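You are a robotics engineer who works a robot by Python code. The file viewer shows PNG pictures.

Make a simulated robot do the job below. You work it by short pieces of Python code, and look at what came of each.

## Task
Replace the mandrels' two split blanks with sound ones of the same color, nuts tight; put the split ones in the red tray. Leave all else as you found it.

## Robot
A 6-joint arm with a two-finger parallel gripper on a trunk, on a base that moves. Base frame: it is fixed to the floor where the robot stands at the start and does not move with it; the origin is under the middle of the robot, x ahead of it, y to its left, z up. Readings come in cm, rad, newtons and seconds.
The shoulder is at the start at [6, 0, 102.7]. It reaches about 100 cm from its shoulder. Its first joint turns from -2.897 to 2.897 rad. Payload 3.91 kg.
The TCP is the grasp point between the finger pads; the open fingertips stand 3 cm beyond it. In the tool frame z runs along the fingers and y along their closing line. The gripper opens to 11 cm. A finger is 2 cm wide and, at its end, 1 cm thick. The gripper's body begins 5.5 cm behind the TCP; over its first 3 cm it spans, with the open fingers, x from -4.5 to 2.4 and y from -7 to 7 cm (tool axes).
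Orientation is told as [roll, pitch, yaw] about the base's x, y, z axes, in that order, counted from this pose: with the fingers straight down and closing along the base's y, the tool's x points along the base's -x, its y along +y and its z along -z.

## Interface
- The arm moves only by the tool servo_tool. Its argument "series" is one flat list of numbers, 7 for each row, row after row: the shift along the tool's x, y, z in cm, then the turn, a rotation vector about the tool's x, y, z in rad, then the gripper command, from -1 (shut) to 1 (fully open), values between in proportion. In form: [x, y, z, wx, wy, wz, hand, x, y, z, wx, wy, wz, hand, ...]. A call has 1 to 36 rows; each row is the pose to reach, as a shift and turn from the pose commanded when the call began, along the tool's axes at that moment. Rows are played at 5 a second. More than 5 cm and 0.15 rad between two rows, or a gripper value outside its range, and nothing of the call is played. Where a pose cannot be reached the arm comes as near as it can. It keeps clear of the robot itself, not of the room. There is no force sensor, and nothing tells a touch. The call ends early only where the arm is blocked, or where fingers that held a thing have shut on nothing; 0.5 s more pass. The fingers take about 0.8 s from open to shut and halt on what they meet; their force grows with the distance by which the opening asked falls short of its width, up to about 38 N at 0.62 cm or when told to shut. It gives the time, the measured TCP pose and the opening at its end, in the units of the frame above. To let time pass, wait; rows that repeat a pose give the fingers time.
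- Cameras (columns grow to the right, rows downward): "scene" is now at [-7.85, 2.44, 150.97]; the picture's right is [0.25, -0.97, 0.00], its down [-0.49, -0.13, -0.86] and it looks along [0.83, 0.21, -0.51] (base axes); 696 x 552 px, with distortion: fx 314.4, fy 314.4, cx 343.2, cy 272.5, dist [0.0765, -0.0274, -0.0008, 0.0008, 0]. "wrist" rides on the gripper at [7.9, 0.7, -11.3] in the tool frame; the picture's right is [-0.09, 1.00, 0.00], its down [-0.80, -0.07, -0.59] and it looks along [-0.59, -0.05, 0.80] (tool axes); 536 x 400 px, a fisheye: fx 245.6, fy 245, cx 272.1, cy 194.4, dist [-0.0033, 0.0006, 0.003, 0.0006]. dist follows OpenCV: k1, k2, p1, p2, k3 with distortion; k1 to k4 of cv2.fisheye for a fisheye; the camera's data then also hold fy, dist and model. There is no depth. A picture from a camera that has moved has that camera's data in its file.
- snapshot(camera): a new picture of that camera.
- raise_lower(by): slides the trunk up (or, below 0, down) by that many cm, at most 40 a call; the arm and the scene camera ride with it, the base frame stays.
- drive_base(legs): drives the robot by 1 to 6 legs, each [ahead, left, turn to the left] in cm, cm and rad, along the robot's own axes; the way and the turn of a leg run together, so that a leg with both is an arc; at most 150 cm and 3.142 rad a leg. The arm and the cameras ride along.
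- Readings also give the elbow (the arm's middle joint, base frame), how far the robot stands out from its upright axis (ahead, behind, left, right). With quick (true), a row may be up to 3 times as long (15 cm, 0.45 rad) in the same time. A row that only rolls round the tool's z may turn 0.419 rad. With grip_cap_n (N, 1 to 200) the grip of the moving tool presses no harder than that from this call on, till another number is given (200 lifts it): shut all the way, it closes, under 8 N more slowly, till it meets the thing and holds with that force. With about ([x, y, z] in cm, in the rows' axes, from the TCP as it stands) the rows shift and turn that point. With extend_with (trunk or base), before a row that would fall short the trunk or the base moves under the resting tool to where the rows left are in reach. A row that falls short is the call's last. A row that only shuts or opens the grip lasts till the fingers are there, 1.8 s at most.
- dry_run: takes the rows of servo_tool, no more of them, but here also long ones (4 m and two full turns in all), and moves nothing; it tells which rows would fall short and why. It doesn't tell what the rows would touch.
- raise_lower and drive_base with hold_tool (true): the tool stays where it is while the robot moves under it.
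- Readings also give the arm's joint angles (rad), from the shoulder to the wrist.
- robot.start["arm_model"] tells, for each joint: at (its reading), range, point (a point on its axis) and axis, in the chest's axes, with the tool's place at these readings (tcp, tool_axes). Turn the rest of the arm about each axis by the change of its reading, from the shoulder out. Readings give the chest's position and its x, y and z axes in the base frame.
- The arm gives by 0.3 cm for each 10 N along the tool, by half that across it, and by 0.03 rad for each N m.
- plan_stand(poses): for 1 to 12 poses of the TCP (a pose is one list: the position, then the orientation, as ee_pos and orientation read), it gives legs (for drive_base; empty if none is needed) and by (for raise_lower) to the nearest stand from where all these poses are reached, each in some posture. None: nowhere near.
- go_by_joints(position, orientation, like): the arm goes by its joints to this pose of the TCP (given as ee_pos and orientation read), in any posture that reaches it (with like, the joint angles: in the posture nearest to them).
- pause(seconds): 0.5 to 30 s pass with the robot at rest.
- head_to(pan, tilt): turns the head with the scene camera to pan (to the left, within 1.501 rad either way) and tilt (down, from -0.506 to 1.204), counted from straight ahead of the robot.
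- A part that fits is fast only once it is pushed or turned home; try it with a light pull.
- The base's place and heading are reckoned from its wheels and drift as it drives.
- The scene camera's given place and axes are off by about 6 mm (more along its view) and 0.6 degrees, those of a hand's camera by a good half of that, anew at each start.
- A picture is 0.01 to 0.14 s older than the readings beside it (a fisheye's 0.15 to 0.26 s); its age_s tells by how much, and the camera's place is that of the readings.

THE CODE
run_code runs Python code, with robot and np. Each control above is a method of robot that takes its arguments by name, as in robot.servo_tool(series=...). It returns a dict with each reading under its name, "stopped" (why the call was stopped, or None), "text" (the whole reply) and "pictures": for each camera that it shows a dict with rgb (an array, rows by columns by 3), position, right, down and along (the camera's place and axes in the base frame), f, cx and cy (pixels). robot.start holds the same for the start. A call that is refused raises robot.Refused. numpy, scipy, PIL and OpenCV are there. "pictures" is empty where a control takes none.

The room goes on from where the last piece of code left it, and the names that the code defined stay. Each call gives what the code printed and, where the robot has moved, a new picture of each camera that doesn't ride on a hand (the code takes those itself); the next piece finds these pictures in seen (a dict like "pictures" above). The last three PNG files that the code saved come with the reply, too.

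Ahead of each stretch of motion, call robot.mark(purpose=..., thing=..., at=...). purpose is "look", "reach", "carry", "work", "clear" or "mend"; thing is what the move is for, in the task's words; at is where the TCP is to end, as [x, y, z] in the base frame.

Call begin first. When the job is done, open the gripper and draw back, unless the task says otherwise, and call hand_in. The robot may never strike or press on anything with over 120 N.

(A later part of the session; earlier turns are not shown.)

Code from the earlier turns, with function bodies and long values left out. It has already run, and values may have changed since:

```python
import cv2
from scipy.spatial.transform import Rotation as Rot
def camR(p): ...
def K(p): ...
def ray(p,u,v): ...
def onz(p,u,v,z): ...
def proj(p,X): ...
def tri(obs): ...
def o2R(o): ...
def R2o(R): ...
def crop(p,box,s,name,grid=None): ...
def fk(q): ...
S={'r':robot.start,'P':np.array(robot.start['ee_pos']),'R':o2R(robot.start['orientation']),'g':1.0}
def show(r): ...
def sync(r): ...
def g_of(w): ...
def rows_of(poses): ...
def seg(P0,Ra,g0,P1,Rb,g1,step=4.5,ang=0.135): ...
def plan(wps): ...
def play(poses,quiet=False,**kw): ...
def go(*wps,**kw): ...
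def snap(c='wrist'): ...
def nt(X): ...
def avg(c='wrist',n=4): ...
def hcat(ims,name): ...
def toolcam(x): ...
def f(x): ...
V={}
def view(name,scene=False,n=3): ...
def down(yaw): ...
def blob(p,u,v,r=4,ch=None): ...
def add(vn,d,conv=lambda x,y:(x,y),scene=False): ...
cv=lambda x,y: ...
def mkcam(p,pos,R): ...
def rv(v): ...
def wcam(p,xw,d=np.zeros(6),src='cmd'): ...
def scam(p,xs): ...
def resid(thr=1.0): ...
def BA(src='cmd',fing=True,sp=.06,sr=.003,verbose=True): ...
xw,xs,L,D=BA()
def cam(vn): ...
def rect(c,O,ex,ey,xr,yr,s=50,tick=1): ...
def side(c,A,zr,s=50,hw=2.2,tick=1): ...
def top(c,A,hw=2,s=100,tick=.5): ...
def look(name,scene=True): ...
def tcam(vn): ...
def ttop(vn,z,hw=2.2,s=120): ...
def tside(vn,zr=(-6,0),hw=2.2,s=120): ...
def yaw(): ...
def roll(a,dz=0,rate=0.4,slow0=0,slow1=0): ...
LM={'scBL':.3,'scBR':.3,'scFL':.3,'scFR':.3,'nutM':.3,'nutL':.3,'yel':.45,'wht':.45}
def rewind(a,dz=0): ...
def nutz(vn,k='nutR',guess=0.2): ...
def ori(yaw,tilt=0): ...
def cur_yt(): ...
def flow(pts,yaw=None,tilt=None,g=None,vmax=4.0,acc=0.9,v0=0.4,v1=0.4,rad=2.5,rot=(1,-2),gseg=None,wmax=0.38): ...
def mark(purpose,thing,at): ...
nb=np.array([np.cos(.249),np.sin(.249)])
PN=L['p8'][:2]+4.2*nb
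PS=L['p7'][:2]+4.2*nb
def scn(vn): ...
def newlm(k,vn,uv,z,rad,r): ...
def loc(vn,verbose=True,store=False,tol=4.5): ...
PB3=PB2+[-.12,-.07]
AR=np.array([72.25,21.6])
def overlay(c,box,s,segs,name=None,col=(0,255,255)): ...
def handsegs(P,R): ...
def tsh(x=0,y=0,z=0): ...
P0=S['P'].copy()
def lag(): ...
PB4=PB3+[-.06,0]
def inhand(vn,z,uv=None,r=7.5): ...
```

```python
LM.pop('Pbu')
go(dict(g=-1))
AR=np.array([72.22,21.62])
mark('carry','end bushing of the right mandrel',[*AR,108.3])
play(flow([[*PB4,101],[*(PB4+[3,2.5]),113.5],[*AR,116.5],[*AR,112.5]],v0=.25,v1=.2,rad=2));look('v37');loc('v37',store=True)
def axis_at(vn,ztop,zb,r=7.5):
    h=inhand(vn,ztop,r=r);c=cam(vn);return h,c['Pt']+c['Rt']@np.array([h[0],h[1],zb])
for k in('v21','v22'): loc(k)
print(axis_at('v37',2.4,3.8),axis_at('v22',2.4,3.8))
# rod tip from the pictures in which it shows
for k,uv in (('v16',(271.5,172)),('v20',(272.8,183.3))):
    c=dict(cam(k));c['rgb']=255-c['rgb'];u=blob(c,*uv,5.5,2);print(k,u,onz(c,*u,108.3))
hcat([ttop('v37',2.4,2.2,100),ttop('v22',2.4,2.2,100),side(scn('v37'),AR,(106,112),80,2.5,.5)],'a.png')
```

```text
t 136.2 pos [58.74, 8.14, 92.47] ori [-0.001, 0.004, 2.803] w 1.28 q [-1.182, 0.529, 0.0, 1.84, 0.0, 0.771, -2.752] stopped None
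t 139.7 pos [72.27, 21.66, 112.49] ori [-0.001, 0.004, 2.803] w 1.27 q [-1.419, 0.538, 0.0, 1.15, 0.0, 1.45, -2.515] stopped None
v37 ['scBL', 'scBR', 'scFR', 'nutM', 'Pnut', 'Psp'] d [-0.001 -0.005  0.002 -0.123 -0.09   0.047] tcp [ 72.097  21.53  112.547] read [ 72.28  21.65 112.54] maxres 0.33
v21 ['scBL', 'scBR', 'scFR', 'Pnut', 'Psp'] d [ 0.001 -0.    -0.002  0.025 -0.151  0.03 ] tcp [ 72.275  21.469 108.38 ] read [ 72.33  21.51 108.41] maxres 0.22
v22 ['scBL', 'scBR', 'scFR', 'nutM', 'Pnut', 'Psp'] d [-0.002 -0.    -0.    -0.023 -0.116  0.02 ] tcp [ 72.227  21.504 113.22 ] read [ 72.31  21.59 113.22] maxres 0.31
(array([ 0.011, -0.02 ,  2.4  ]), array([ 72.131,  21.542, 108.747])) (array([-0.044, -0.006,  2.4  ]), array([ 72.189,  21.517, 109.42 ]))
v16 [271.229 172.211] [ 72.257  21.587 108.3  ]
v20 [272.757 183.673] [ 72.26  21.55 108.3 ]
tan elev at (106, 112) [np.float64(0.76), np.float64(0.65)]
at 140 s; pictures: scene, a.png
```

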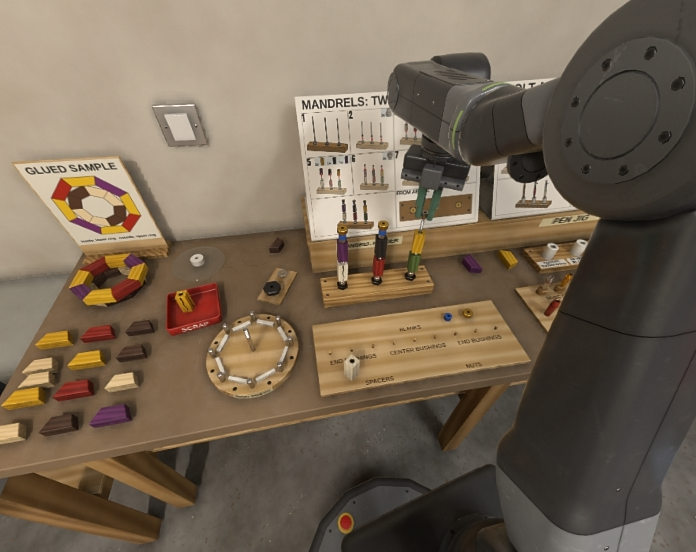

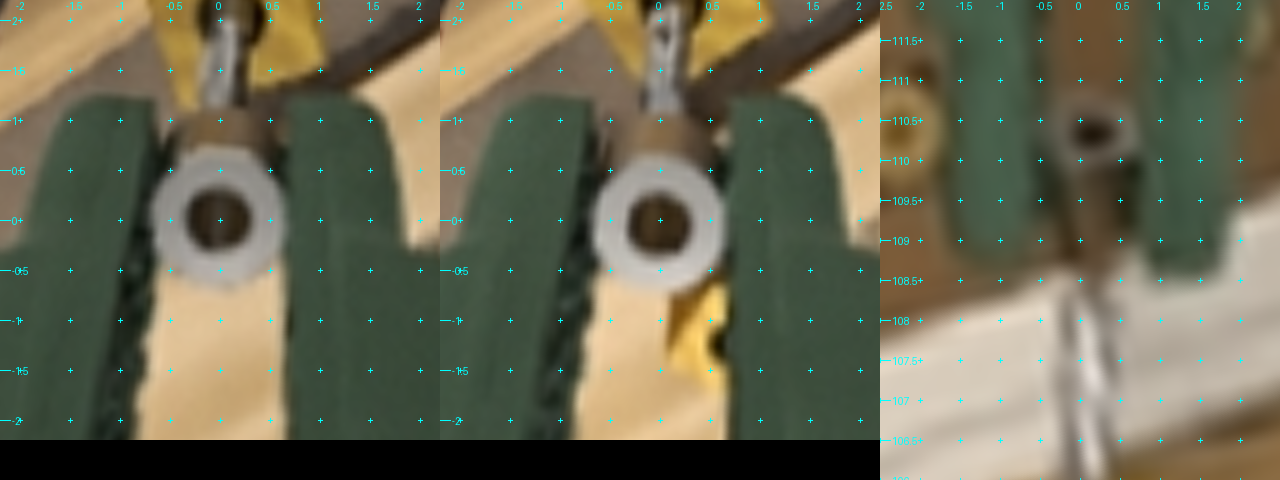

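```python
A2=AR+[.08,0]
go(dict(p=[*A2,112.3]),dict(p=[*A2,111.65],step=.25));print('lag',lag())
if lag()<.22:
    play(flow([[*A2,109.1]],v1=.2,acc=.4));print('lag',lag())
    if lag()<.22:
        go(dict(p=[*A2,108.25],step=.22));print('lag',lag())
look('v38');loc('v38');print(axis_at('v38',2.4,3.8))
hcat([ttop('v38',2.4,2.2,100),ttop('v21',2.4,2.2,100),side(scn('v38'),AR,(104,111),70,2.5,.5)],'a.png')
```

```text
t 141.3 pos [72.26, 21.52, 111.77] ori [-0.003, 0.002, 2.803] w 1.27 q [-1.417, 0.545, 0.0, 1.157, 0.002, 1.436, -2.517] stopped None
lag 0.11999999999999034
t 142.7 pos [72.2, 21.62, 109.16] ori [-0.003, 0.002, 2.803] w 1.27 q [-1.417, 0.565, 0.0, 1.204, 0.002, 1.372, -2.517] stopped None
lag 0.060000000000002274
t 143.7 pos [72.19, 21.73, 108.39] ori [-0.001, 0.002, 2.803] w 1.27 q [-1.419, 0.571, 0.0, 1.218, 0.002, 1.351, -2.515] stopped None
lag 0.14000000000000057
v38 ['scBL', 'scBR', 'scFR', 'Pnut', 'Psp'] d [ 0.002 -0.002  0.001 -0.142 -0.101  0.134] tcp [ 72.158  21.519 108.384] read [ 72.2   21.74 108.39] maxres 0.33
(array([-0.099, -0.023,  2.4  ]), array([ 72.078,  21.58 , 104.584]))
tan elev at (104, 111) [np.float64(0.8), np.float64(0.67)]
at 144 s; pictures: scene, a.png
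```

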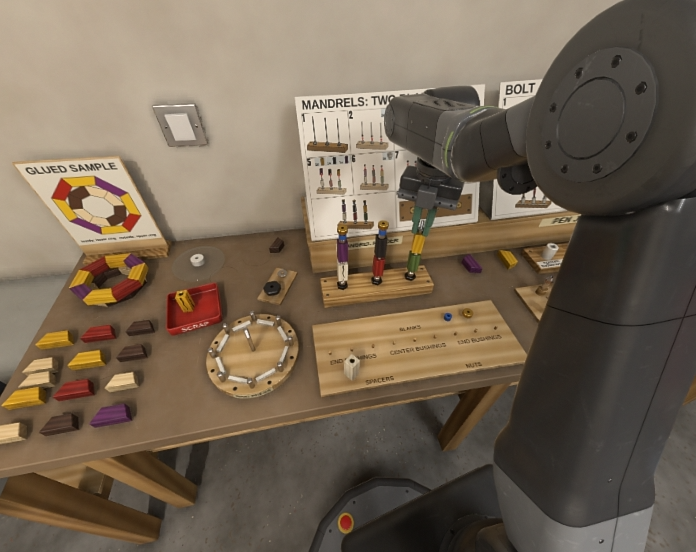

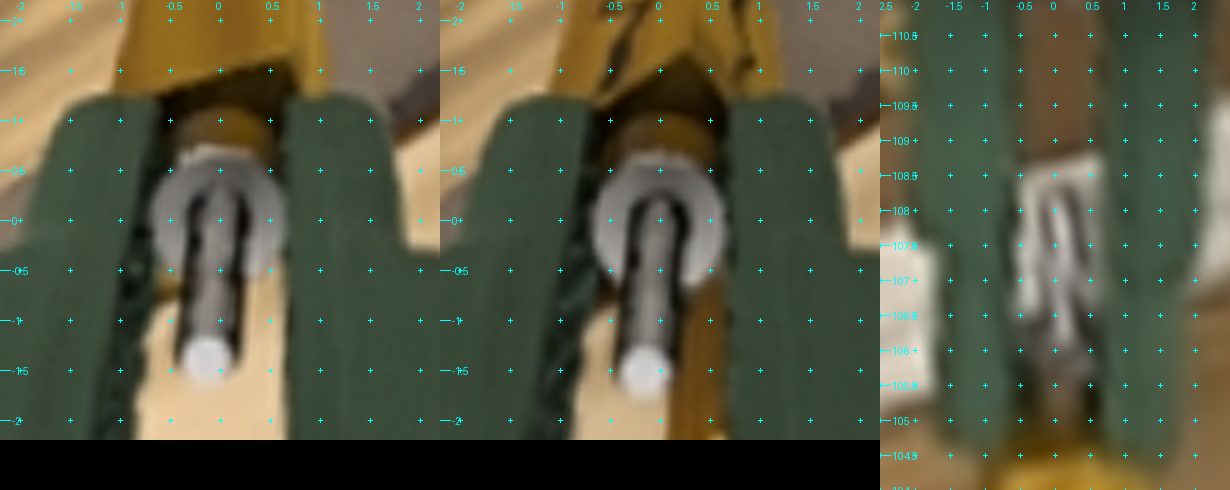

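```python
mark('clear','end bushing of the right mandrel',[*A2,113])
go(dict(g=g_of(3.0)))
mark('reach','spacer of the right mandrel',[*PS,92.05])
play(flow([[*A2,114.5],[*(PS+[2,1.5]),111.5],[*PS,101],[*PS,92.05]],v1=.25));look('v39');loc('v39',store=True)
print(inhand('v39',2.0),inhand('v18',2.0))
hcat([ttop('v39',2.0,1.8),side(scn('v39'),AR,(102,110),60,2.5,1),side(scn('v20'),AR,(102,110),60,2.5,1)],'a.png')
```

```text
t 145.0 pos [72.39, 21.46, 108.23] ori [-0.001, 0.002, 2.803] w 2.97 q [-1.417, 0.572, 0.0, 1.216, 0.0, 1.351, -2.517] stopped None
t 148.3 pos [61.96, 13.64, 92.04] ori [-0.001, 0.002, 2.803] w 2.97 q [-1.304, 0.586, 0.0, 1.754, 0.0, 0.799, -2.63] stopped None
v39 ['scBR', 'scFR', 'Pnut', 'Psp'] d [ 0.002  0.002  0.001  0.17  -0.079  0.096] tcp [62.091 13.595 92.146] read [61.94 13.54 91.96] maxres 0.24
[-0.012 -0.03   2.   ] [-0.03   0.002  2.   ]
tan elev at (102, 110) [np.float64(0.83), np.float64(0.69)]
tan elev at (102, 110) [np.float64(0.83), np.float64(0.69)]
at 149 s; pictures: scene, a.png
```

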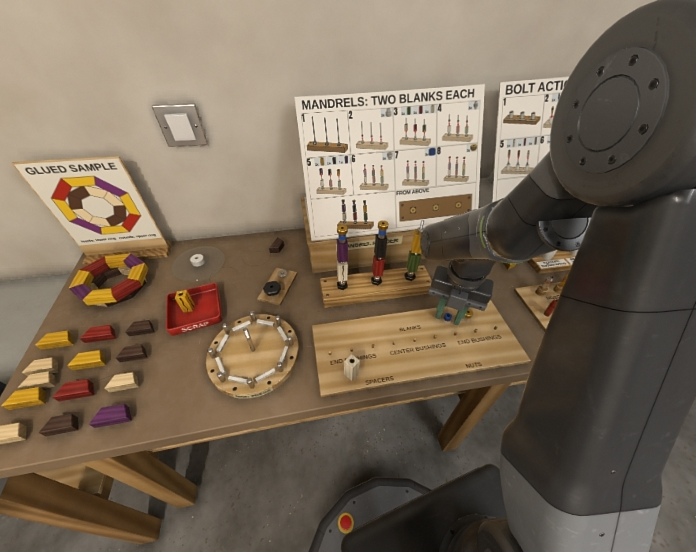

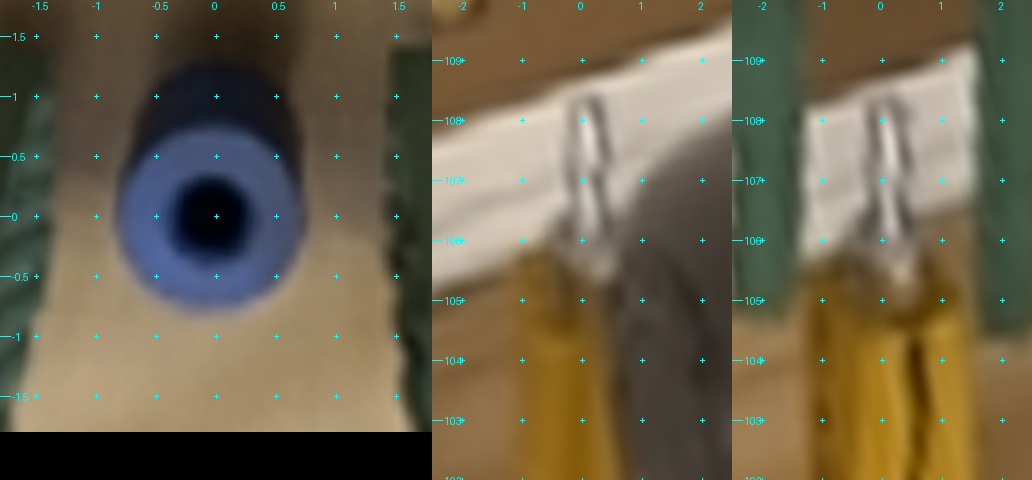

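```python
LM.pop('Psp')
go(dict(g=-1))
AR=np.array([72.27,21.62]);RODR=np.array([72.24,21.54])
mark('carry','spacer of the right mandrel',[*AR,109.2])
play(flow([[*PS,101],[*(PS+[2,1.5]),113],[*AR,116],[*AR,111.95]],v0=.25,v1=.2,rad=2));look('v40');loc('v40',store=True)
h,X=axis_at('v40',2.0,3.2);e=RODR-X[:2];print(h,X,e)
if np.linalg.norm(e)<.3:
    A2=AR+e*.8
    go(dict(p=[*A2,111.7]),dict(p=[*A2,111.05],step=.25));print('lag',lag())
    if lag()<.22:
        play(flow([[*A2,109.15]],v1=.15,acc=.3));print('lag',lag())
look('v41');loc('v41')
hcat([ttop('v41',2.0,2.2,100),ttop('v17',2.0,2.2,100),side(scn('v41'),AR,(104,111),70,2.5,.5)],'a.png')
```

```text
t 150.3 pos [61.96, 13.54, 92.06] ori [0.001, 0.004, 2.803] w 1.48 q [-1.306, 0.586, 0.0, 1.756, -0.002, 0.798, -2.628] stopped None
t 153.6 pos [72.32, 21.61, 111.9] ori [0.001, 0.004, 2.803] w 1.48 q [-1.417, 0.545, 0.0, 1.155, -0.002, 1.44, -2.517] stopped None
v40 ['scBL', 'scBR', 'scFR', 'nutM', 'Pnut'] d [-0.002 -0.002  0.001 -0.025 -0.155  0.084] tcp [ 72.245  21.465 112.034] read [ 72.31  21.62 111.93] maxres 0.24
[ 0.039 -0.009  2.   ] [ 72.292  21.453 108.834] [-0.052  0.087]
t 155.2 pos [72.24, 21.77, 111.13] ori [0.001, 0.004, 2.803] w 1.48 q [-1.419, 0.55, 0.0, 1.171, -0.002, 1.419, -2.515] stopped None
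lag 0.0799999999999983
t 156.4 pos [72.31, 21.57, 109.39] ori [-0.001, 0.005, 2.803] w 1.48 q [-1.419, 0.562, 0.0, 1.203, -0.002, 1.374, -2.515] stopped None
lag 0.23999999999999488
v41 ['scBL', 'scBR', 'scFR', 'Pnut'] d [ 0.001 -0.001  0.001  0.034 -0.212  0.193] tcp [ 72.263  21.478 109.343] read [ 72.31  21.57 109.39] maxres 0.23
tan elev at (104, 111) [np.float64(0.8), np.float64(0.67)]
at 157 s; pictures: scene, a.png
```

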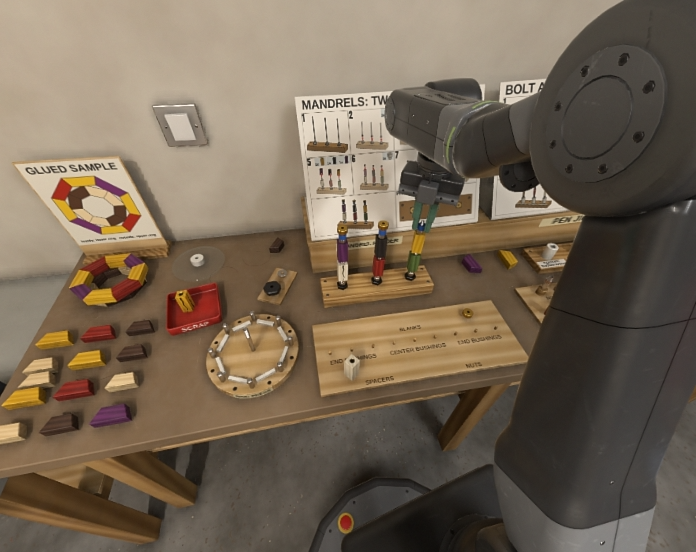

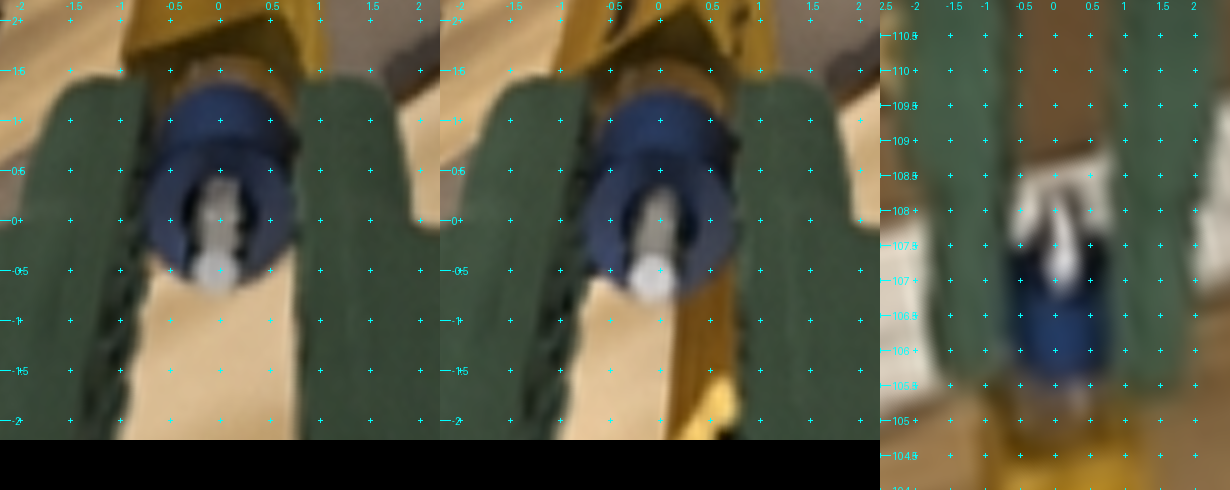

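```python
mark('clear','spacer of the right mandrel',[*A2,113])
go(dict(g=g_of(3.2)))
mark('reach','nut of the right mandrel',[*PN,92.3])
play(flow([[*A2,114.5],[*(PN+[2,3]),111.5],[*PN,101],[*PN,92.3]],v1=.25,g=g_of(3.8)));look('v42');loc('v42',store=True)
print(inhand('v42',2.1),inhand('v13',2.1),inhand('v5',2.2))
hcat([ttop('v42',2.1,1.8),side(scn('v42'),AR,(102,110),60,2.5,1),side(scn('v13'),AR,(102,110),60,2.5,1)],'a.png')
```

```text
t 158.0 pos [72.3, 21.65, 109.11] ori [0.001, 0.004, 2.803] w 3.17 q [-1.421, 0.564, 0.0, 1.206, -0.002, 1.37, -2.513] stopped None
t 161.3 pos [63.07, 9.11, 92.38] ori [-0.003, 0.004, 2.803] w 3.8 q [-1.197, 0.6, 0.0, 1.717, 0.002, 0.82, -2.738] stopped None
v42 ['scFR', 'Pnut'] d [ 0.001 -0.001  0.003  0.107 -0.034  0.17 ] tcp [63.118  9.162 92.47 ] read [63.08  9.11 92.39] maxres 0.03
[ 0.171 -0.077  2.1  ] [ 0.005 -0.001  2.1  ] [-0.058 -0.011  2.2  ]
tan elev at (102, 110) [np.float64(0.83), np.float64(0.69)]
tan elev at (102, 110) [np.float64(0.83), np.float64(0.69)]
at 162 s; pictures: scene, a.png
```

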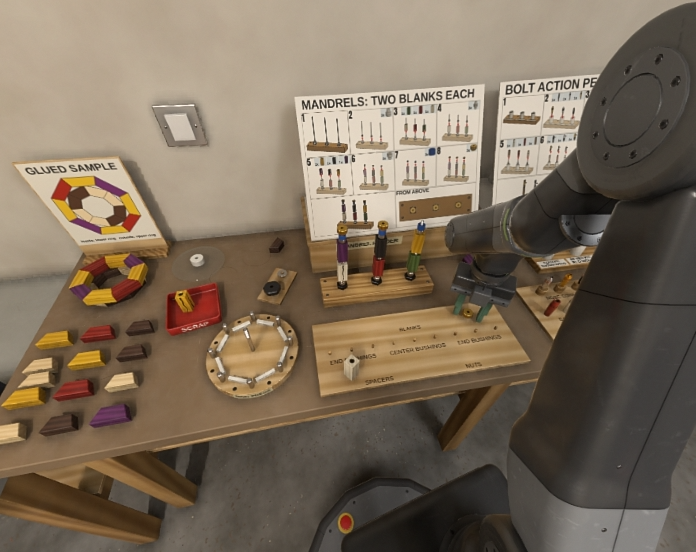

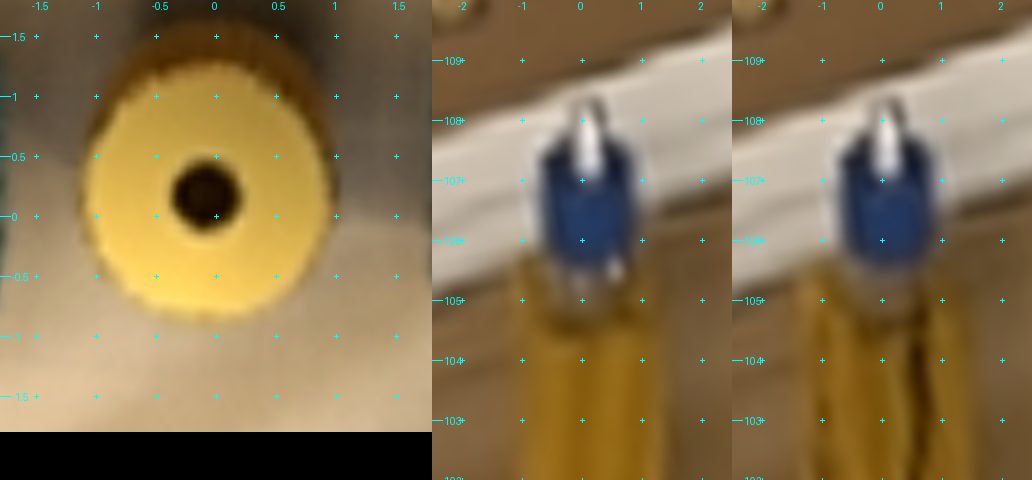

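```python
go(dict(p=tsh(.1,-.05,.1)),dict(g=-1),grip_cap_n=200);look('v43');loc('v43');LM.pop('Pnut')
zt=cam('v43')['Pt'][2]-90.28;print(zt,inhand('v43',zt))
mark('carry','nut of the right mandrel',[*AR,111.3])
P0=S['P'][:2].copy()
play(flow([[*P0,101],[*(P0+[2,3]),113],[*AR,116],[*AR,112.2]],yaw=3.2,v0=.25,v1=.2,rad=2));look('v44');loc('v44',store=True)
h,X=axis_at('v44',zt,zt+1.4);e=RODR-X[:2];print(h,X,e)
loc('v11');loc('v12');print(axis_at('v11',2.1,3.5),axis_at('v12',2.1,3.5))
hcat([ttop('v44',2.1,2.2,100),ttop('v12',2.1,2.2,100),side(scn('v44'),AR,(105,112),70,2.5,.5)],'a.png')
```

```text
t 162.5 pos [63.14, 9.03, 92.35] ori [-0.003, 0.004, 2.803] w 2.01 q [-1.196, 0.602, 0.0, 1.714, 0.002, 0.822, -2.74] stopped None
v43 ['scFR', 'Pnut'] d [0.    0.    0.    0.088 0.003 0.173] tcp [63.211  9.212 92.373] read [63.14  9.02 92.35] maxres 0.03
2.0928376394115986 [ 0.054 -0.005  2.093]
t 166.5 pos [72.32, 21.64, 112.1] ori [0.003, 0.002, -3.082] w 2.01 q [-1.419, 0.541, 0.0, 1.154, -0.002, 1.445, -2.913] stopped None
v44 ['scBL', 'scBR', 'scFR', 'nutM', 'nutL'] d [-0.004 -0.001 -0.002 -0.049 -0.041  0.078] tcp [ 72.221  21.579 112.278] read [ 72.22  21.64 112.12] maxres 0.08
[ 0.055 -0.005  2.093] [ 72.281  21.574 108.785] [-0.041 -0.034]
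v11 ['scBL', 'scBR', 'scFR', 'nutM', 'nutL'] d [-0.     0.002  0.    -0.02  -0.057 -0.26 ] tcp [ 72.23   21.533 111.34 ] read [ 72.23  21.66 111.27] maxres 0.14
v12 ['scBL', 'scBR', 'nutM', 'nutL'] d [-0.002 -0.    -0.003  0.049 -0.038  0.119] tcp [ 72.299  21.552 111.819] read [ 72.36  21.54 111.77] maxres 0.1
(array([ 0.053, -0.013,  2.1  ]), array([ 72.274,  21.547, 107.84 ])) (array([ 0.005, -0.008,  2.1  ]), array([ 72.305,  21.552, 108.319]))
tan elev at (105, 112) [np.float64(0.78), np.float64(0.65)]
at 167 s; pictures: scene, a.png
```

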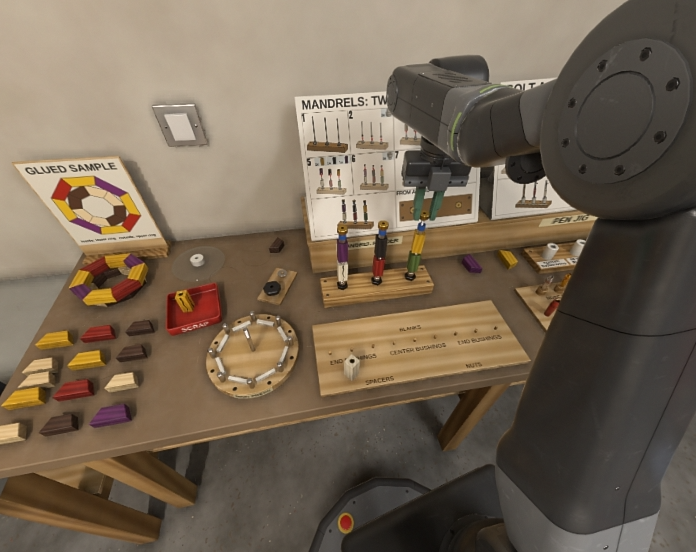

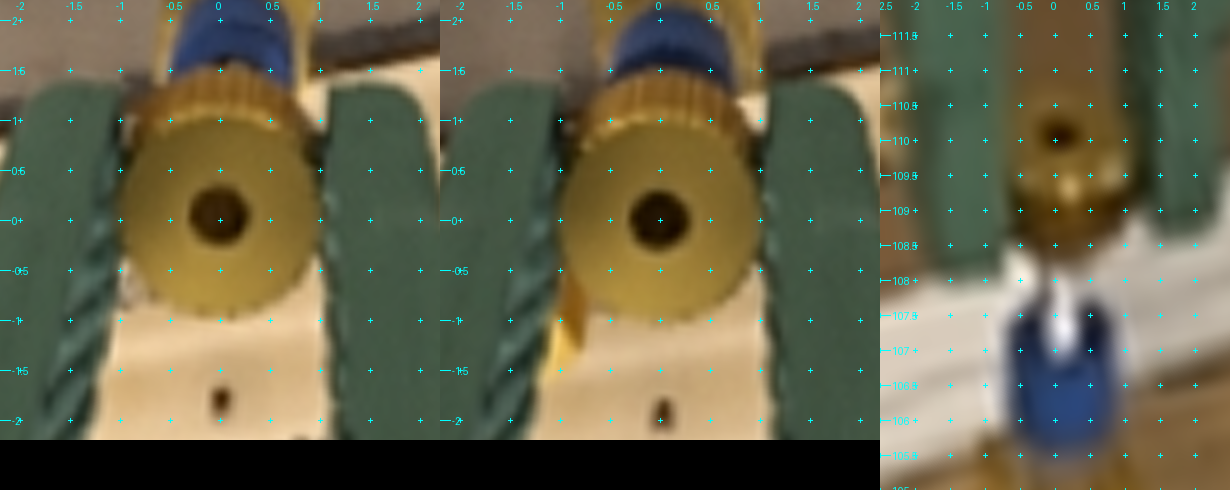

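```python
AR=np.array([72.25,21.59])
go(dict(p=[*AR,111.15],step=.25));look('v45');loc('v45');nz=nutz('v45',guess=.65);print('lag',lag(),'nut rise',nz)
if nz<.85:
    mark('work','nut of the right mandrel',[*AR,110.8])
    play(roll(-5.85,-0.1,0.35,slow0=2));look('v46');loc('v46');print('lag',lag(),nutz('v46',guess=.5),inhand('v46',2.1))
    hcat([ttop('v45',2.1,2.2,80),ttop('v46',2.1,2.2,80),side(scn('v45'),AR,(105,112),60,2.5,.5),side(scn('v46'),AR,(105,112),60,2.5,.5)],'a.png')
```

```text
t 168.1 pos [72.3, 21.58, 111.28] ori [0.002, 0.002, -3.082] w 2.01 q [-1.419, 0.546, 0.0, 1.169, -0.002, 1.421, -2.913] stopped None
v45 ['scBL', 'scBR', 'nutM', 'nutL'] d [-0.003 -0.003 -0.001 -0.026 -0.055  0.259] tcp [ 72.224  21.535 111.409] read [ 72.3   21.58 111.28] maxres 0.13
lag 0.12999999999999545 nut rise 0.558
t 172.6 pos [72.35, 21.49, 111.13] ori [0.005, 0.003, -2.648] w 2.01 q [-1.419, 0.548, 0.0, 1.171, -0.003, 1.417, 2.937] stopped None
v46 ['scBL', 'scBR', 'nutM', 'nutL'] d [-0.005 -0.004 -0.002 -0.017 -0.056  0.246] tcp [ 72.233  21.534 111.296] read [ 72.35  21.49 111.13] maxres 0.14
lag 0.07999999999998408 0.513 [ 0.055 -0.007  2.1  ]
tan elev at (105, 112) [np.float64(0.78), np.float64(0.65)]
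tan elev at (105, 112) [np.float64(0.78), np.float64(0.65)]
at 173 s; pictures: scene, a.png
```

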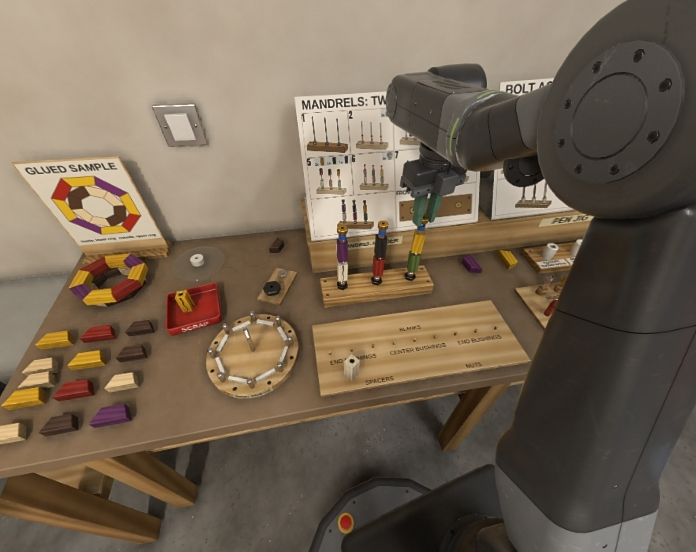

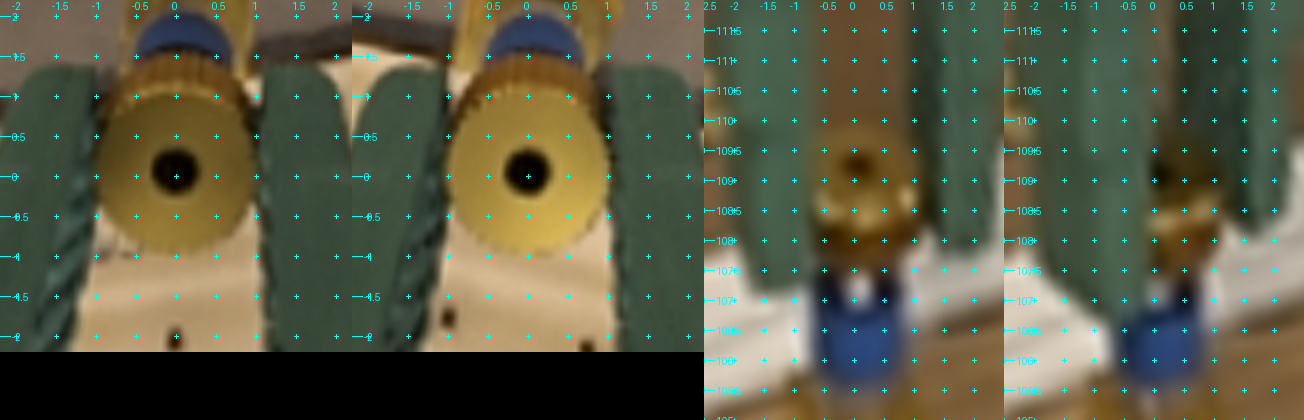

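```python
def ylag(): return float(Rot.from_matrix(o2R(S['r']['orientation'])@S['R'].T).as_rotvec()[2])
def nuttop(vn,A):
    c=cam(vn);u=blob(c,272.5,164,7.5);d=ray(c,*u);o=c['position'];t=((A-o[:2])@d[:2])/(d[:2]@d[:2]);return round(float(o[2]+t*d[2]),3)
for k in('v4','v5'): loc(k,False);print(k,nuttop(k,RODR))
print('v46',nuttop('v46',RODR))
for i in range(3):
    rewind(5.85,0.08 if i==0 else 0)
    r=play(roll(-5.85,-0.12,0.4));vn='v47_%d'%i;look(vn);loc(vn,False);print('   top',nuttop(vn,RODR),'ylag',round(ylag(),4),'lag',round(lag(),2))
    if r['stopped'] or ylag()>.012: break
hcat([ttop(vn,2.1,2.2,80),side(scn(vn),AR,(105,112),60,2.5,.5),side(scn('v5'),AR,(105,112),60,2.5,.5)],'a.png')
```

```text
v4 108.733
v5 108.721
v46 109.108
t 177.7 pos [72.33, 21.53, 111.12] ori [0.001, -0.003, -3.078] w 2.02 q [-1.417, 0.55, 0.0, 1.168, 0.0, 1.424, -2.918] stopped None
t 181.2 pos [72.34, 21.58, 110.98] ori [0.004, 0.001, -2.653] w 2.02 q [-1.419, 0.548, 0.0, 1.173, -0.002, 1.415, 2.939] stopped None
   top 108.994 ylag -0.001 lag -0.03
t 186.2 pos [72.38, 21.55, 111.01] ori [0.001, 0.003, -3.079] w 2.07 q [-1.419, 0.55, 0.0, 1.173, -0.002, 1.414, -2.916] stopped None
t 189.6 pos [72.37, 21.63, 110.86] ori [0.002, 0.005, -2.65] w 2.07 q [-1.417, 0.55, 0.0, 1.176, -0.002, 1.41, 2.936] stopped None
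   top 108.862 ylag 0.002 lag -0.03
t 194.9 pos [72.34, 21.66, 110.82] ori [0.001, 0.002, -3.08] w 2.08 q [-1.419, 0.552, 0.0, 1.175, -0.002, 1.414, -2.915] stopped None
t 198.4 pos [72.2, 21.61, 110.7] ori [0.004, 0.001, -2.647] w 2.08 q [-1.417, 0.552, 0.0, 1.178, -0.002, 1.408, 2.934] stopped None
   top 108.75 ylag 0.003 lag -0.07
tan elev at (105, 112) [np.float64(0.78), np.float64(0.65)]
tan elev at (105, 112) [np.float64(0.78), np.float64(0.65)]
at 199 s; pictures: scene, a.png
```

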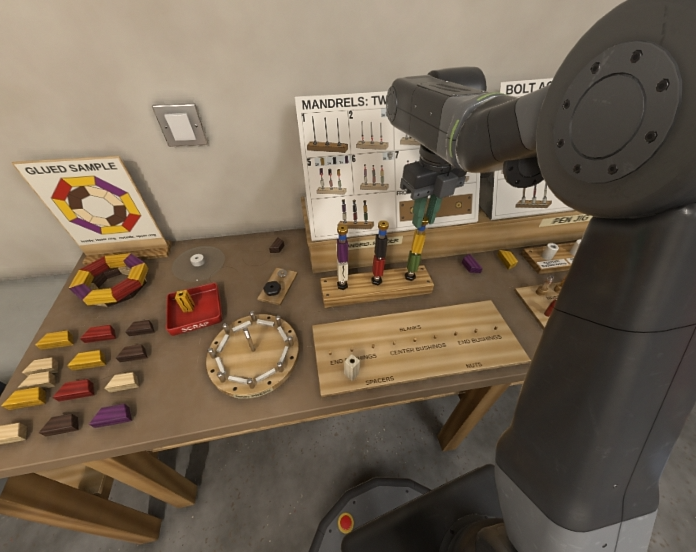

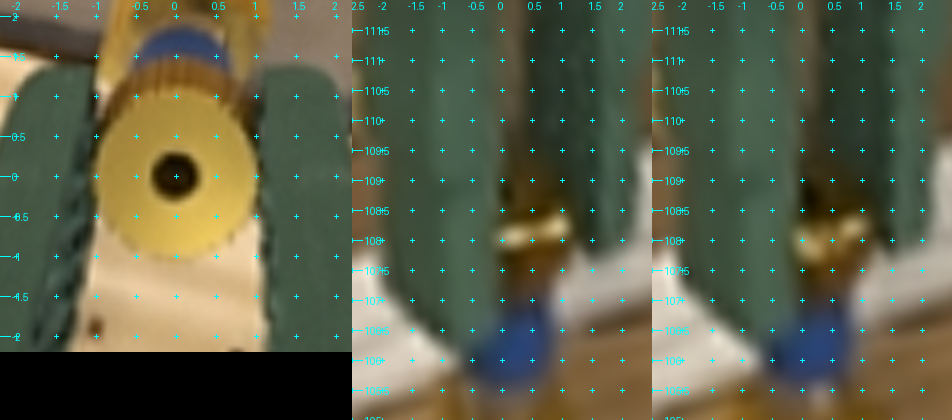

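```python
rewind(4.2,-0.05);look('v48');loc('v48',False);print('top',nuttop('v48',RODR),'ylag',ylag())
for i in range(8):
    r=play(roll(-0.5,0,0.17),quiet=True);print(i,round(ylag(),4),r['ee_pos'],r['width'],r['joint angles'][6],r['stopped'])
    if r['stopped'] or ylag()>.011: break
look('v49');loc('v49');print('top',nuttop('v49',RODR),'ylag',ylag())
hcat([ttop('v48',2.1,1.6,170),ttop('v49',2.1,1.6,170)],'a.png')
```

```text
t 202.6 pos [72.34, 21.63, 110.75] ori [0.0, 0.002, 1.551] w 2.05 q [-1.417, 0.553, 0.0, 1.175, -0.002, 1.414, -1.265] stopped None
top 108.88 ylag 0.0009999996666647606
0 0.002 [72.31, 21.63, 110.74] 2.05 -0.766 None
1 0.001 [72.34, 21.67, 110.81] 2.05 -0.267 None
2 0.001 [72.33, 21.71, 110.8] 2.05 0.236 None
3 0.002 [72.37, 21.71, 110.72] 2.0 0.735 None
4 0.011 [72.4, 21.74, 110.72] 2.01 1.225 None
5 -0.003 [72.36, 21.54, 110.77] 2.01 1.735 None
6 0.005 [72.42, 21.54, 110.71] 2.07 2.229 None
7 0.004 [72.38, 21.58, 110.69] 2.09 2.731 None
v49 ['scBL', 'scBR', 'scFR', 'nutM', 'nutL', 'wht'] d [-0.003 -0.004  0.001  0.02  -0.026  0.164] tcp [ 72.27   21.564 110.884] read [ 72.38  21.58 110.69] maxres 0.3
top 108.717 ylag 0.0019999984999984725
at 211 s; pictures: scene, a.png
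```

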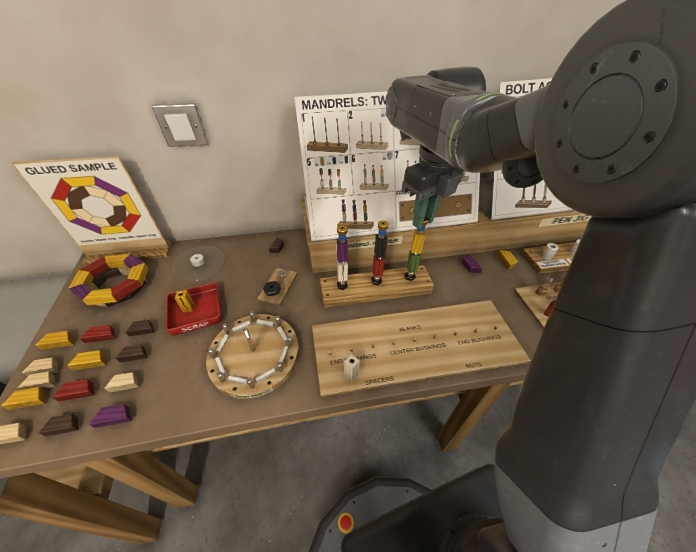

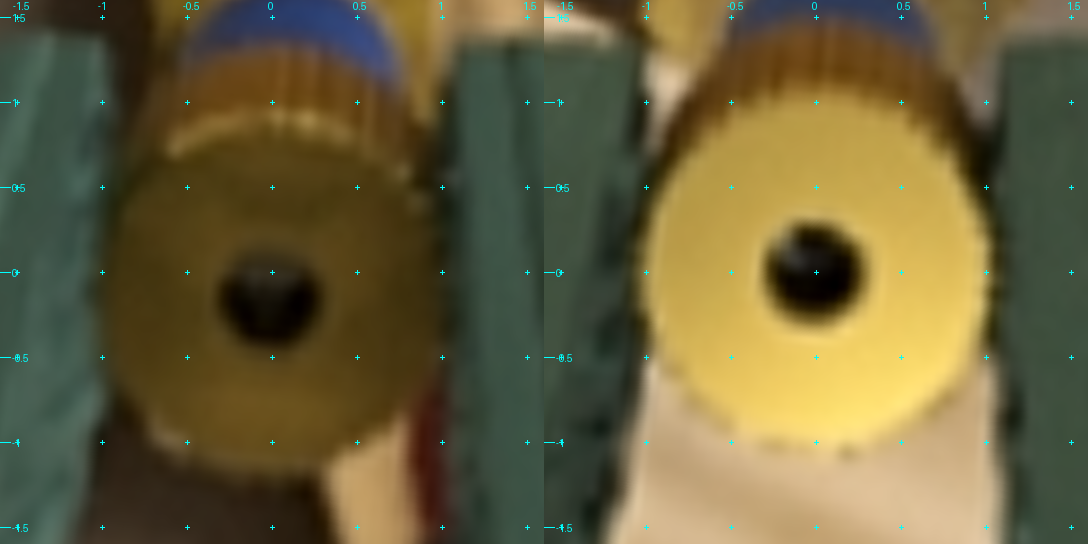

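```python
def knurl(vn,zt=None):
    c=tcam(vn);zt=cam(vn)['Pt'][2]-108.72 if zt is None else zt;h=inhand(vn,zt)
    an=np.linspace(-.8,.8,321);rows=[]
    for dz in np.linspace(.2,.7,6):
        uv=proj(c,np.c_[h[0]+1.08*np.cos(an),h[1]+1.08*np.sin(an),np.full_like(an,zt+dz)]).astype(np.float32)
        rows.append(cv2.remap(c['rgb'][:,:,0].astype(np.float32),uv[None,:,0],uv[None,:,1],cv2.INTER_LANCZOS4)[0])
    s=np.mean(rows,0);from scipy.ndimage import gaussian_filter1d
    s=(s-gaussian_filter1d(s,20))*np.hanning(len(s));ns=np.arange(24,56);F=np.array([(s*np.exp(-1j*n*an)).sum() for n in ns])
    return ns,F
play(roll(-0.08,0,0.17),quiet=True);print(ylag(),S['r']['width']);look('v50');loc('v50',False)
play(roll(-0.08,0,0.17),quiet=True);print(ylag(),S['r']['width']);look('v51');loc('v51',False)
for k in('v45','v46','v49','v50','v51'):
    ns,F=knurl(k,2.12);i=np.argmax(abs(F));print(k,ns[i],round(abs(F[i]),1),[round(float(np.angle(F[n-24])),2) for n in(36,40,44)],nuttop(k,RODR))
hcat([rect(tcam(k),np.array([0,0,2.1]),np.array([0,1.,0]),np.array([1.,0,0]),(-1.1,1.1),(0,1.8),200,.5) for k in('v49','v50','v51')],'a.png')
```

```text
0.007000498833330109 2.09
0.010007471666617083 2.07
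v45 31 263.0 [-0.62, -2.17, 3.13] 109.207
v46 30 215.6 [1.63, 2.5, 3.09] 109.108
v49 35 280.7 [-2.37, -2.66, 2.81] 108.717
v50 34 158.0 [0.24, 0.5, -0.37] 108.717
v51 35 129.7 [-2.25, 0.48, 0.45] 108.705
at 213 s; pictures: scene, a.png
```

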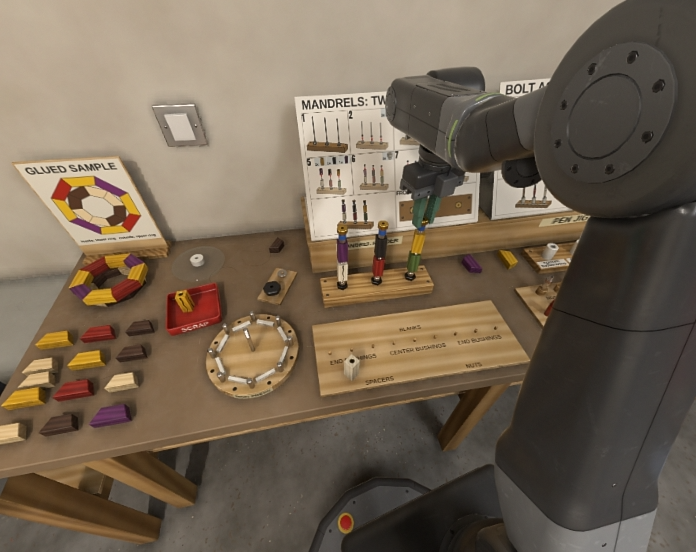

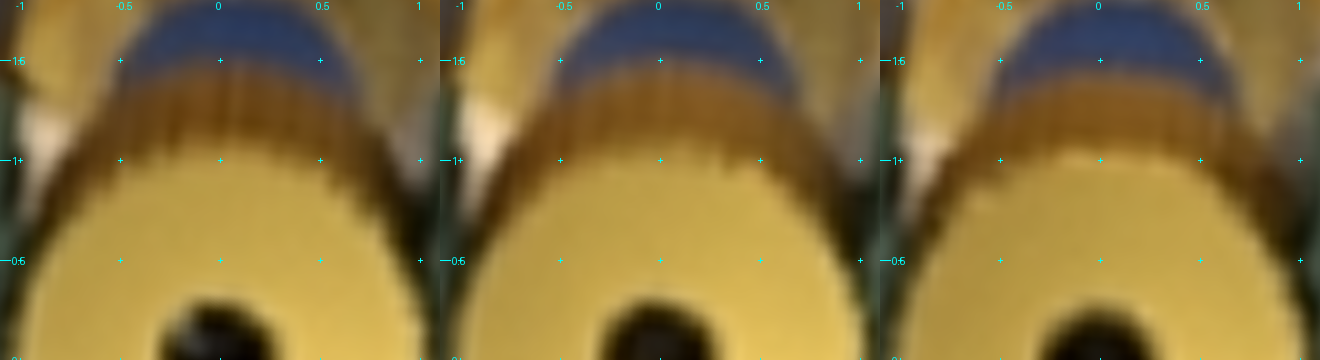

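```python
mark('clear','nut of the right mandrel',[*AR,114])
go(dict(g=g_of(3.8)))
LM.pop('nutL');LM['nutR']=.3
AL=np.array([68.09,37.98])
mark('reach','nut of the left mandrel',[*AL,110.8])
play(flow([[*AR,115],[*AL,115],[*AL,110.8]],yaw=-2.32,v1=.25,rad=1.8));look('l0');loc('l0',store=True)
h,X=axis_at('l0',cam('l0')['Pt'][2]-108.72,cam('l0')['Pt'][2]-108.72);print(h,X)
hcat([ttop('l0',2.15,2.2,100),crop(V['l0'],(180,30,500,230),2.6,None,20)],'a.png')
```

```text
t 214.0 pos [72.39, 21.59, 110.69] ori [0.003, -0.003, -2.611] w 3.77 q [-1.419, 0.555, 0.0, 1.176, -0.003, 1.412, 2.899] stopped None
t 216.8 pos [68.03, 38.0, 110.79] ori [-0.002, 0.001, -2.321] w 3.77 q [-1.726, 0.578, 0.0, 1.134, 0.003, 1.426, 2.915] stopped None
l0 ['scBL', 'scBR', 'scFL', 'nutM'] d [ 0.     0.003 -0.002 -0.038  0.014  0.003] tcp [ 68.052  37.994 110.803] read [ 68.03  38.   110.78] maxres 0.55
[0.091 0.054 2.083] [ 68.148  38.024 108.72 ]
at 217 s; pictures: scene, a.png
```

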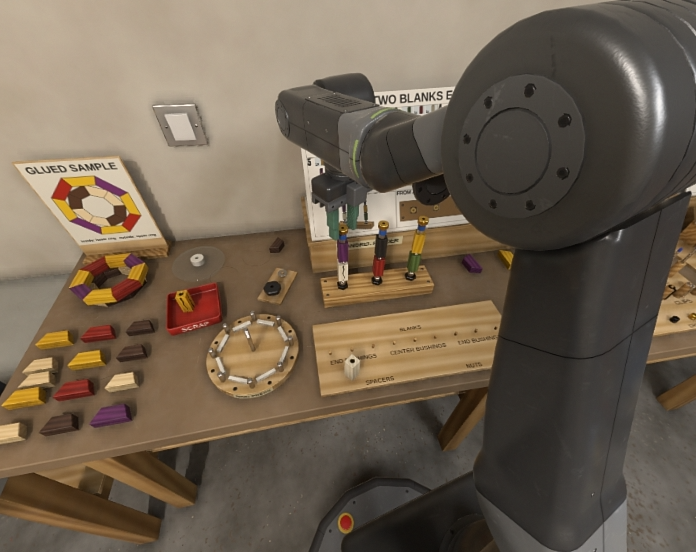

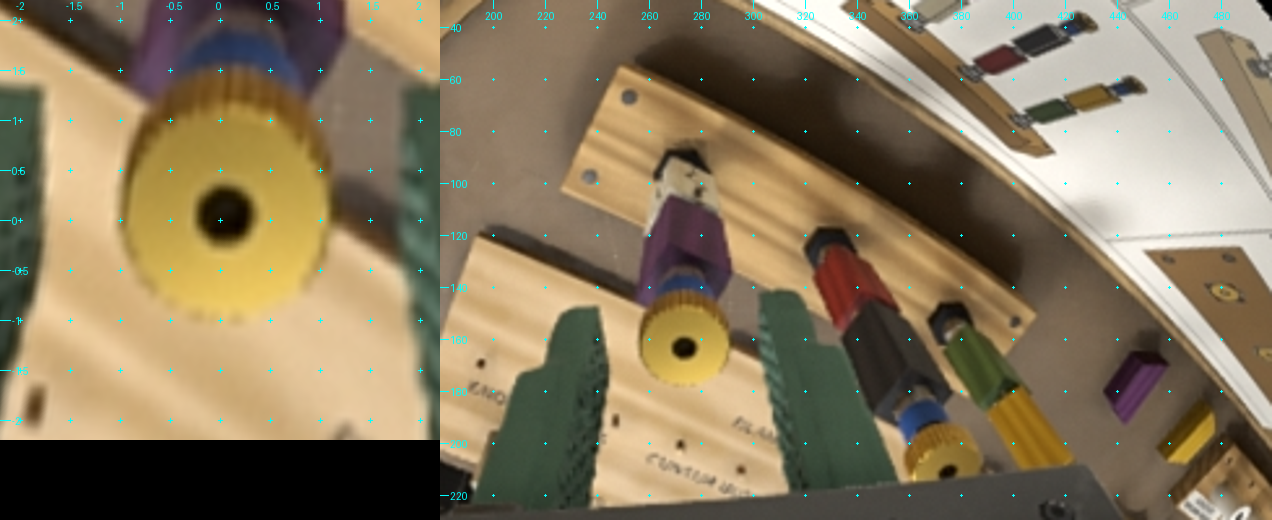

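```python
AL=np.array([68.16,37.99]);RODL=np.array([68.12,37.97])
mark('work','nut of the left mandrel',[*AL,111.6])
go(dict(p=[*AL,110.8]),dict(g=-1))
for i in range(4):
    if i: rewind(-5.83,0)
    r=play(roll(5.83,0.12 if i<3 else .4,0.4,slow0=2 if i==0 else 0));vn='l1_%d'%i;look(vn);loc(vn,store=(i==0));print('   top',nuttop(vn,RODL),'ylag',round(ylag(),4),'lag',round(lag(),2),inhand(vn,2.1))
    if r['stopped'] or nuttop(vn,RODL)<108.6+.1*i: break
hcat([ttop(vn,2.1,2.2,80),side(scn(vn),AL,(105,112),60,2.5,.5),side(scn('l0'),AL,(105,112),60,2.5,.5)],'a.png')
```

```text
t 218.2 pos [68.2, 37.95, 110.82] ori [0.0, -0.001, -2.321] w 2.06 q [-1.726, 0.581, 0.0, 1.131, 0.003, 1.429, 2.915] stopped None
t 222.0 pos [68.22, 38.09, 110.94] ori [-0.001, 0.001, -2.771] w 2.06 q [-1.728, 0.578, 0.0, 1.131, 0.002, 1.429, -2.918] stopped None
l1_0 ['scBL', 'scBR', 'scFL', 'nutM', 'nutR'] d [ 0.     0.     0.    -0.044 -0.033  0.108] tcp [ 68.116  37.957 111.028] read [ 68.22  38.09 110.94] maxres 0.6
   top 108.881 ylag 0.0042 lag 0.02 [ 0.035 -0.017  2.1  ]
t 227.0 pos [68.25, 38.07, 110.93] ori [-0.001, 0.002, -2.319] w 2.02 q [-1.726, 0.579, 0.0, 1.129, 0.003, 1.429, 2.913] stopped None
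t 230.6 pos [68.19, 38.03, 110.94] ori [-0.001, -0.002, -2.767] w 2.01 q [-1.726, 0.579, 0.0, 1.126, 0.003, 1.435, -2.922] stopped None
l1_1 ['scBL', 'scBR', 'nutM', 'nutR'] d [ 0.002  0.001  0.004 -0.04  -0.052  0.068] tcp [ 68.12   37.938 111.108] read [ 68.19  38.02 110.94] maxres 0.1
   top 109.005 ylag 0.0062 lag -0.1 [ 0.013 -0.018  2.1  ]
t 235.6 pos [68.1, 37.96, 111.06] ori [0.004, 0.002, -2.319] w 2.01 q [-1.73, 0.576, 0.0, 1.131, -0.005, 1.429, 2.918] stopped None
t 239.1 pos [68.06, 37.91, 111.31] ori [-0.003, 0.004, -2.771] w 2.01 q [-1.728, 0.574, 0.0, 1.127, 0.002, 1.433, -2.915] stopped None
l1_2 ['scBL', 'scBR', 'nutM', 'nutR'] d [ 0.003 -0.003 -0.002 -0.075 -0.073  0.121] tcp [ 68.085  37.917 111.281] read [ 68.06  37.91 111.31] maxres 0.07
   top 109.103 ylag 0.0002 lag 0.15 [ 0.085 -0.013  2.1  ]
t 244.3 pos [68.06, 37.88, 111.26] ori [0.005, 0.0, -2.323] w 2.07 q [-1.73, 0.576, 0.0, 1.129, -0.003, 1.431, 2.922] stopped None
t 247.7 pos [68.02, 38.05, 111.3] ori [0.0, -0.001, -2.774] w 2.07 q [-1.728, 0.576, 0.0, 1.124, 0.002, 1.442, -2.915] stopped None
l1_3 ['scBL', 'scBR', 'scFL', 'nutM', 'nutR'] d [ 0.     0.001 -0.002 -0.079 -0.053 -0.168] tcp [ 68.081  37.937 111.392] read [ 68.02  38.05 111.3 ] maxres 0.54
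   top 109.266 ylag -0.0008 lag -0.26 [ 0.064 -0.013  2.1  ]
tan elev at (105, 112) [np.float64(0.86), np.float64(0.72)]
tan elev at (105, 112) [np.float64(0.86), np.float64(0.72)]
at 248 s; pictures: scene, a.png
```

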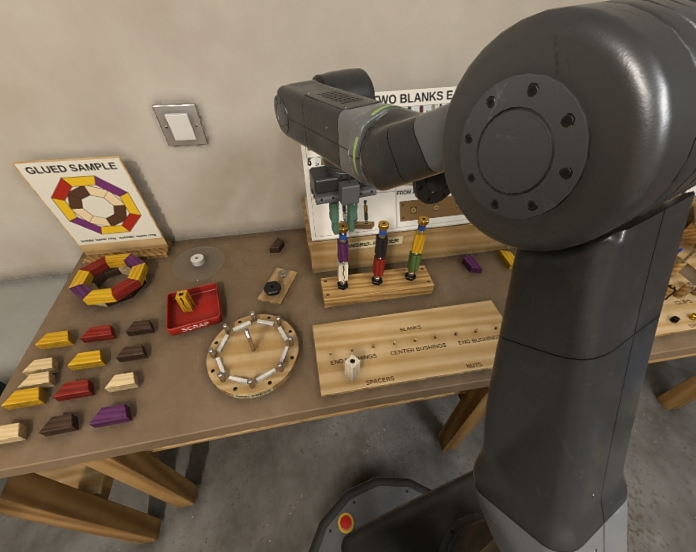

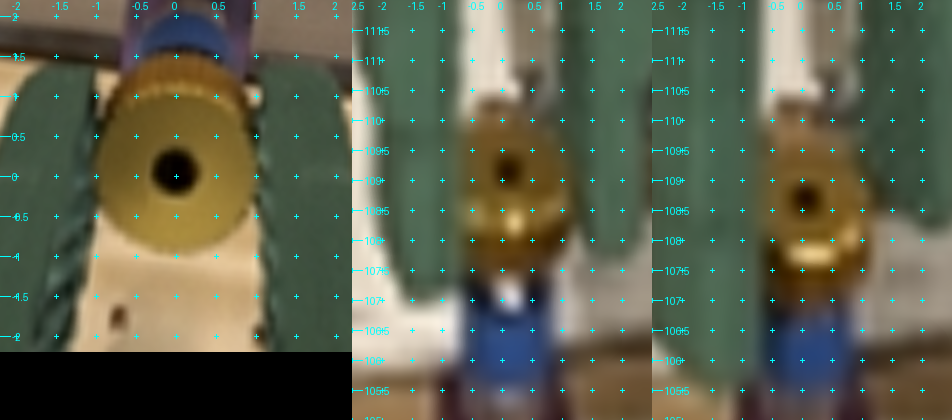

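```python
rewind(-5.83,-0.32)
play(roll(5.2,0.48,0.4));look('l2');loc('l2',store=True);nt_=nuttop('l2',RODL);print('top',nt_,'lag',lag(),inhand('l2',2.1))
PN=L['p6'][:2]-4.4*nb
if nt_>109.55:
    mark('carry','nut of the left mandrel',[*PN,92.25])
    play(flow([[*AL,115.5],[*(PN+[3,5]),111],[*PN,100],[*PN,92.2]],v0=.2,v1=.2));look('l3');print('lag',lag());loc('l3')
    crop(V['l3'],(60,0,480,240),2.7,'a.png',20)
```

```text
t 253.0 pos [68.05, 38.03, 111.31] ori [-0.001, 0.002, -2.32] w 2.07 q [-1.728, 0.576, 0.0, 1.122, 0.002, 1.438, 2.915] stopped None
t 256.0 pos [68.14, 38.01, 111.67] ori [-0.001, -0.002, 2.883] w 2.07 q [-1.726, 0.572, 0.0, 1.117, 0.003, 1.45, -2.286] stopped None
l2 ['scBL', 'nutM', 'nutR'] d [ 0.001  0.    -0.002 -0.088 -0.174  0.091] tcp [ 68.072  37.816 111.811] read [ 68.17  38.02 111.69] maxres 0.05
top 109.615 lag -0.03000000000002956 [ 0.048 -0.005  2.1  ]
t 260.1 pos [52.49, 15.85, 92.32] ori [0.001, 0.001, 2.879] w 2.07 q [-1.424, 0.433, 0.0, 2.019, -0.002, 0.688, -2.585] stopped None
lag 0.11999999999999034
l3 [] d [ 0.     0.     0.     0.031 -0.186  0.19 ] tcp [52.49 15.8  92.39] read [52.49 15.85 92.32] maxres None
at 261 s; pictures: scene, a.png
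```

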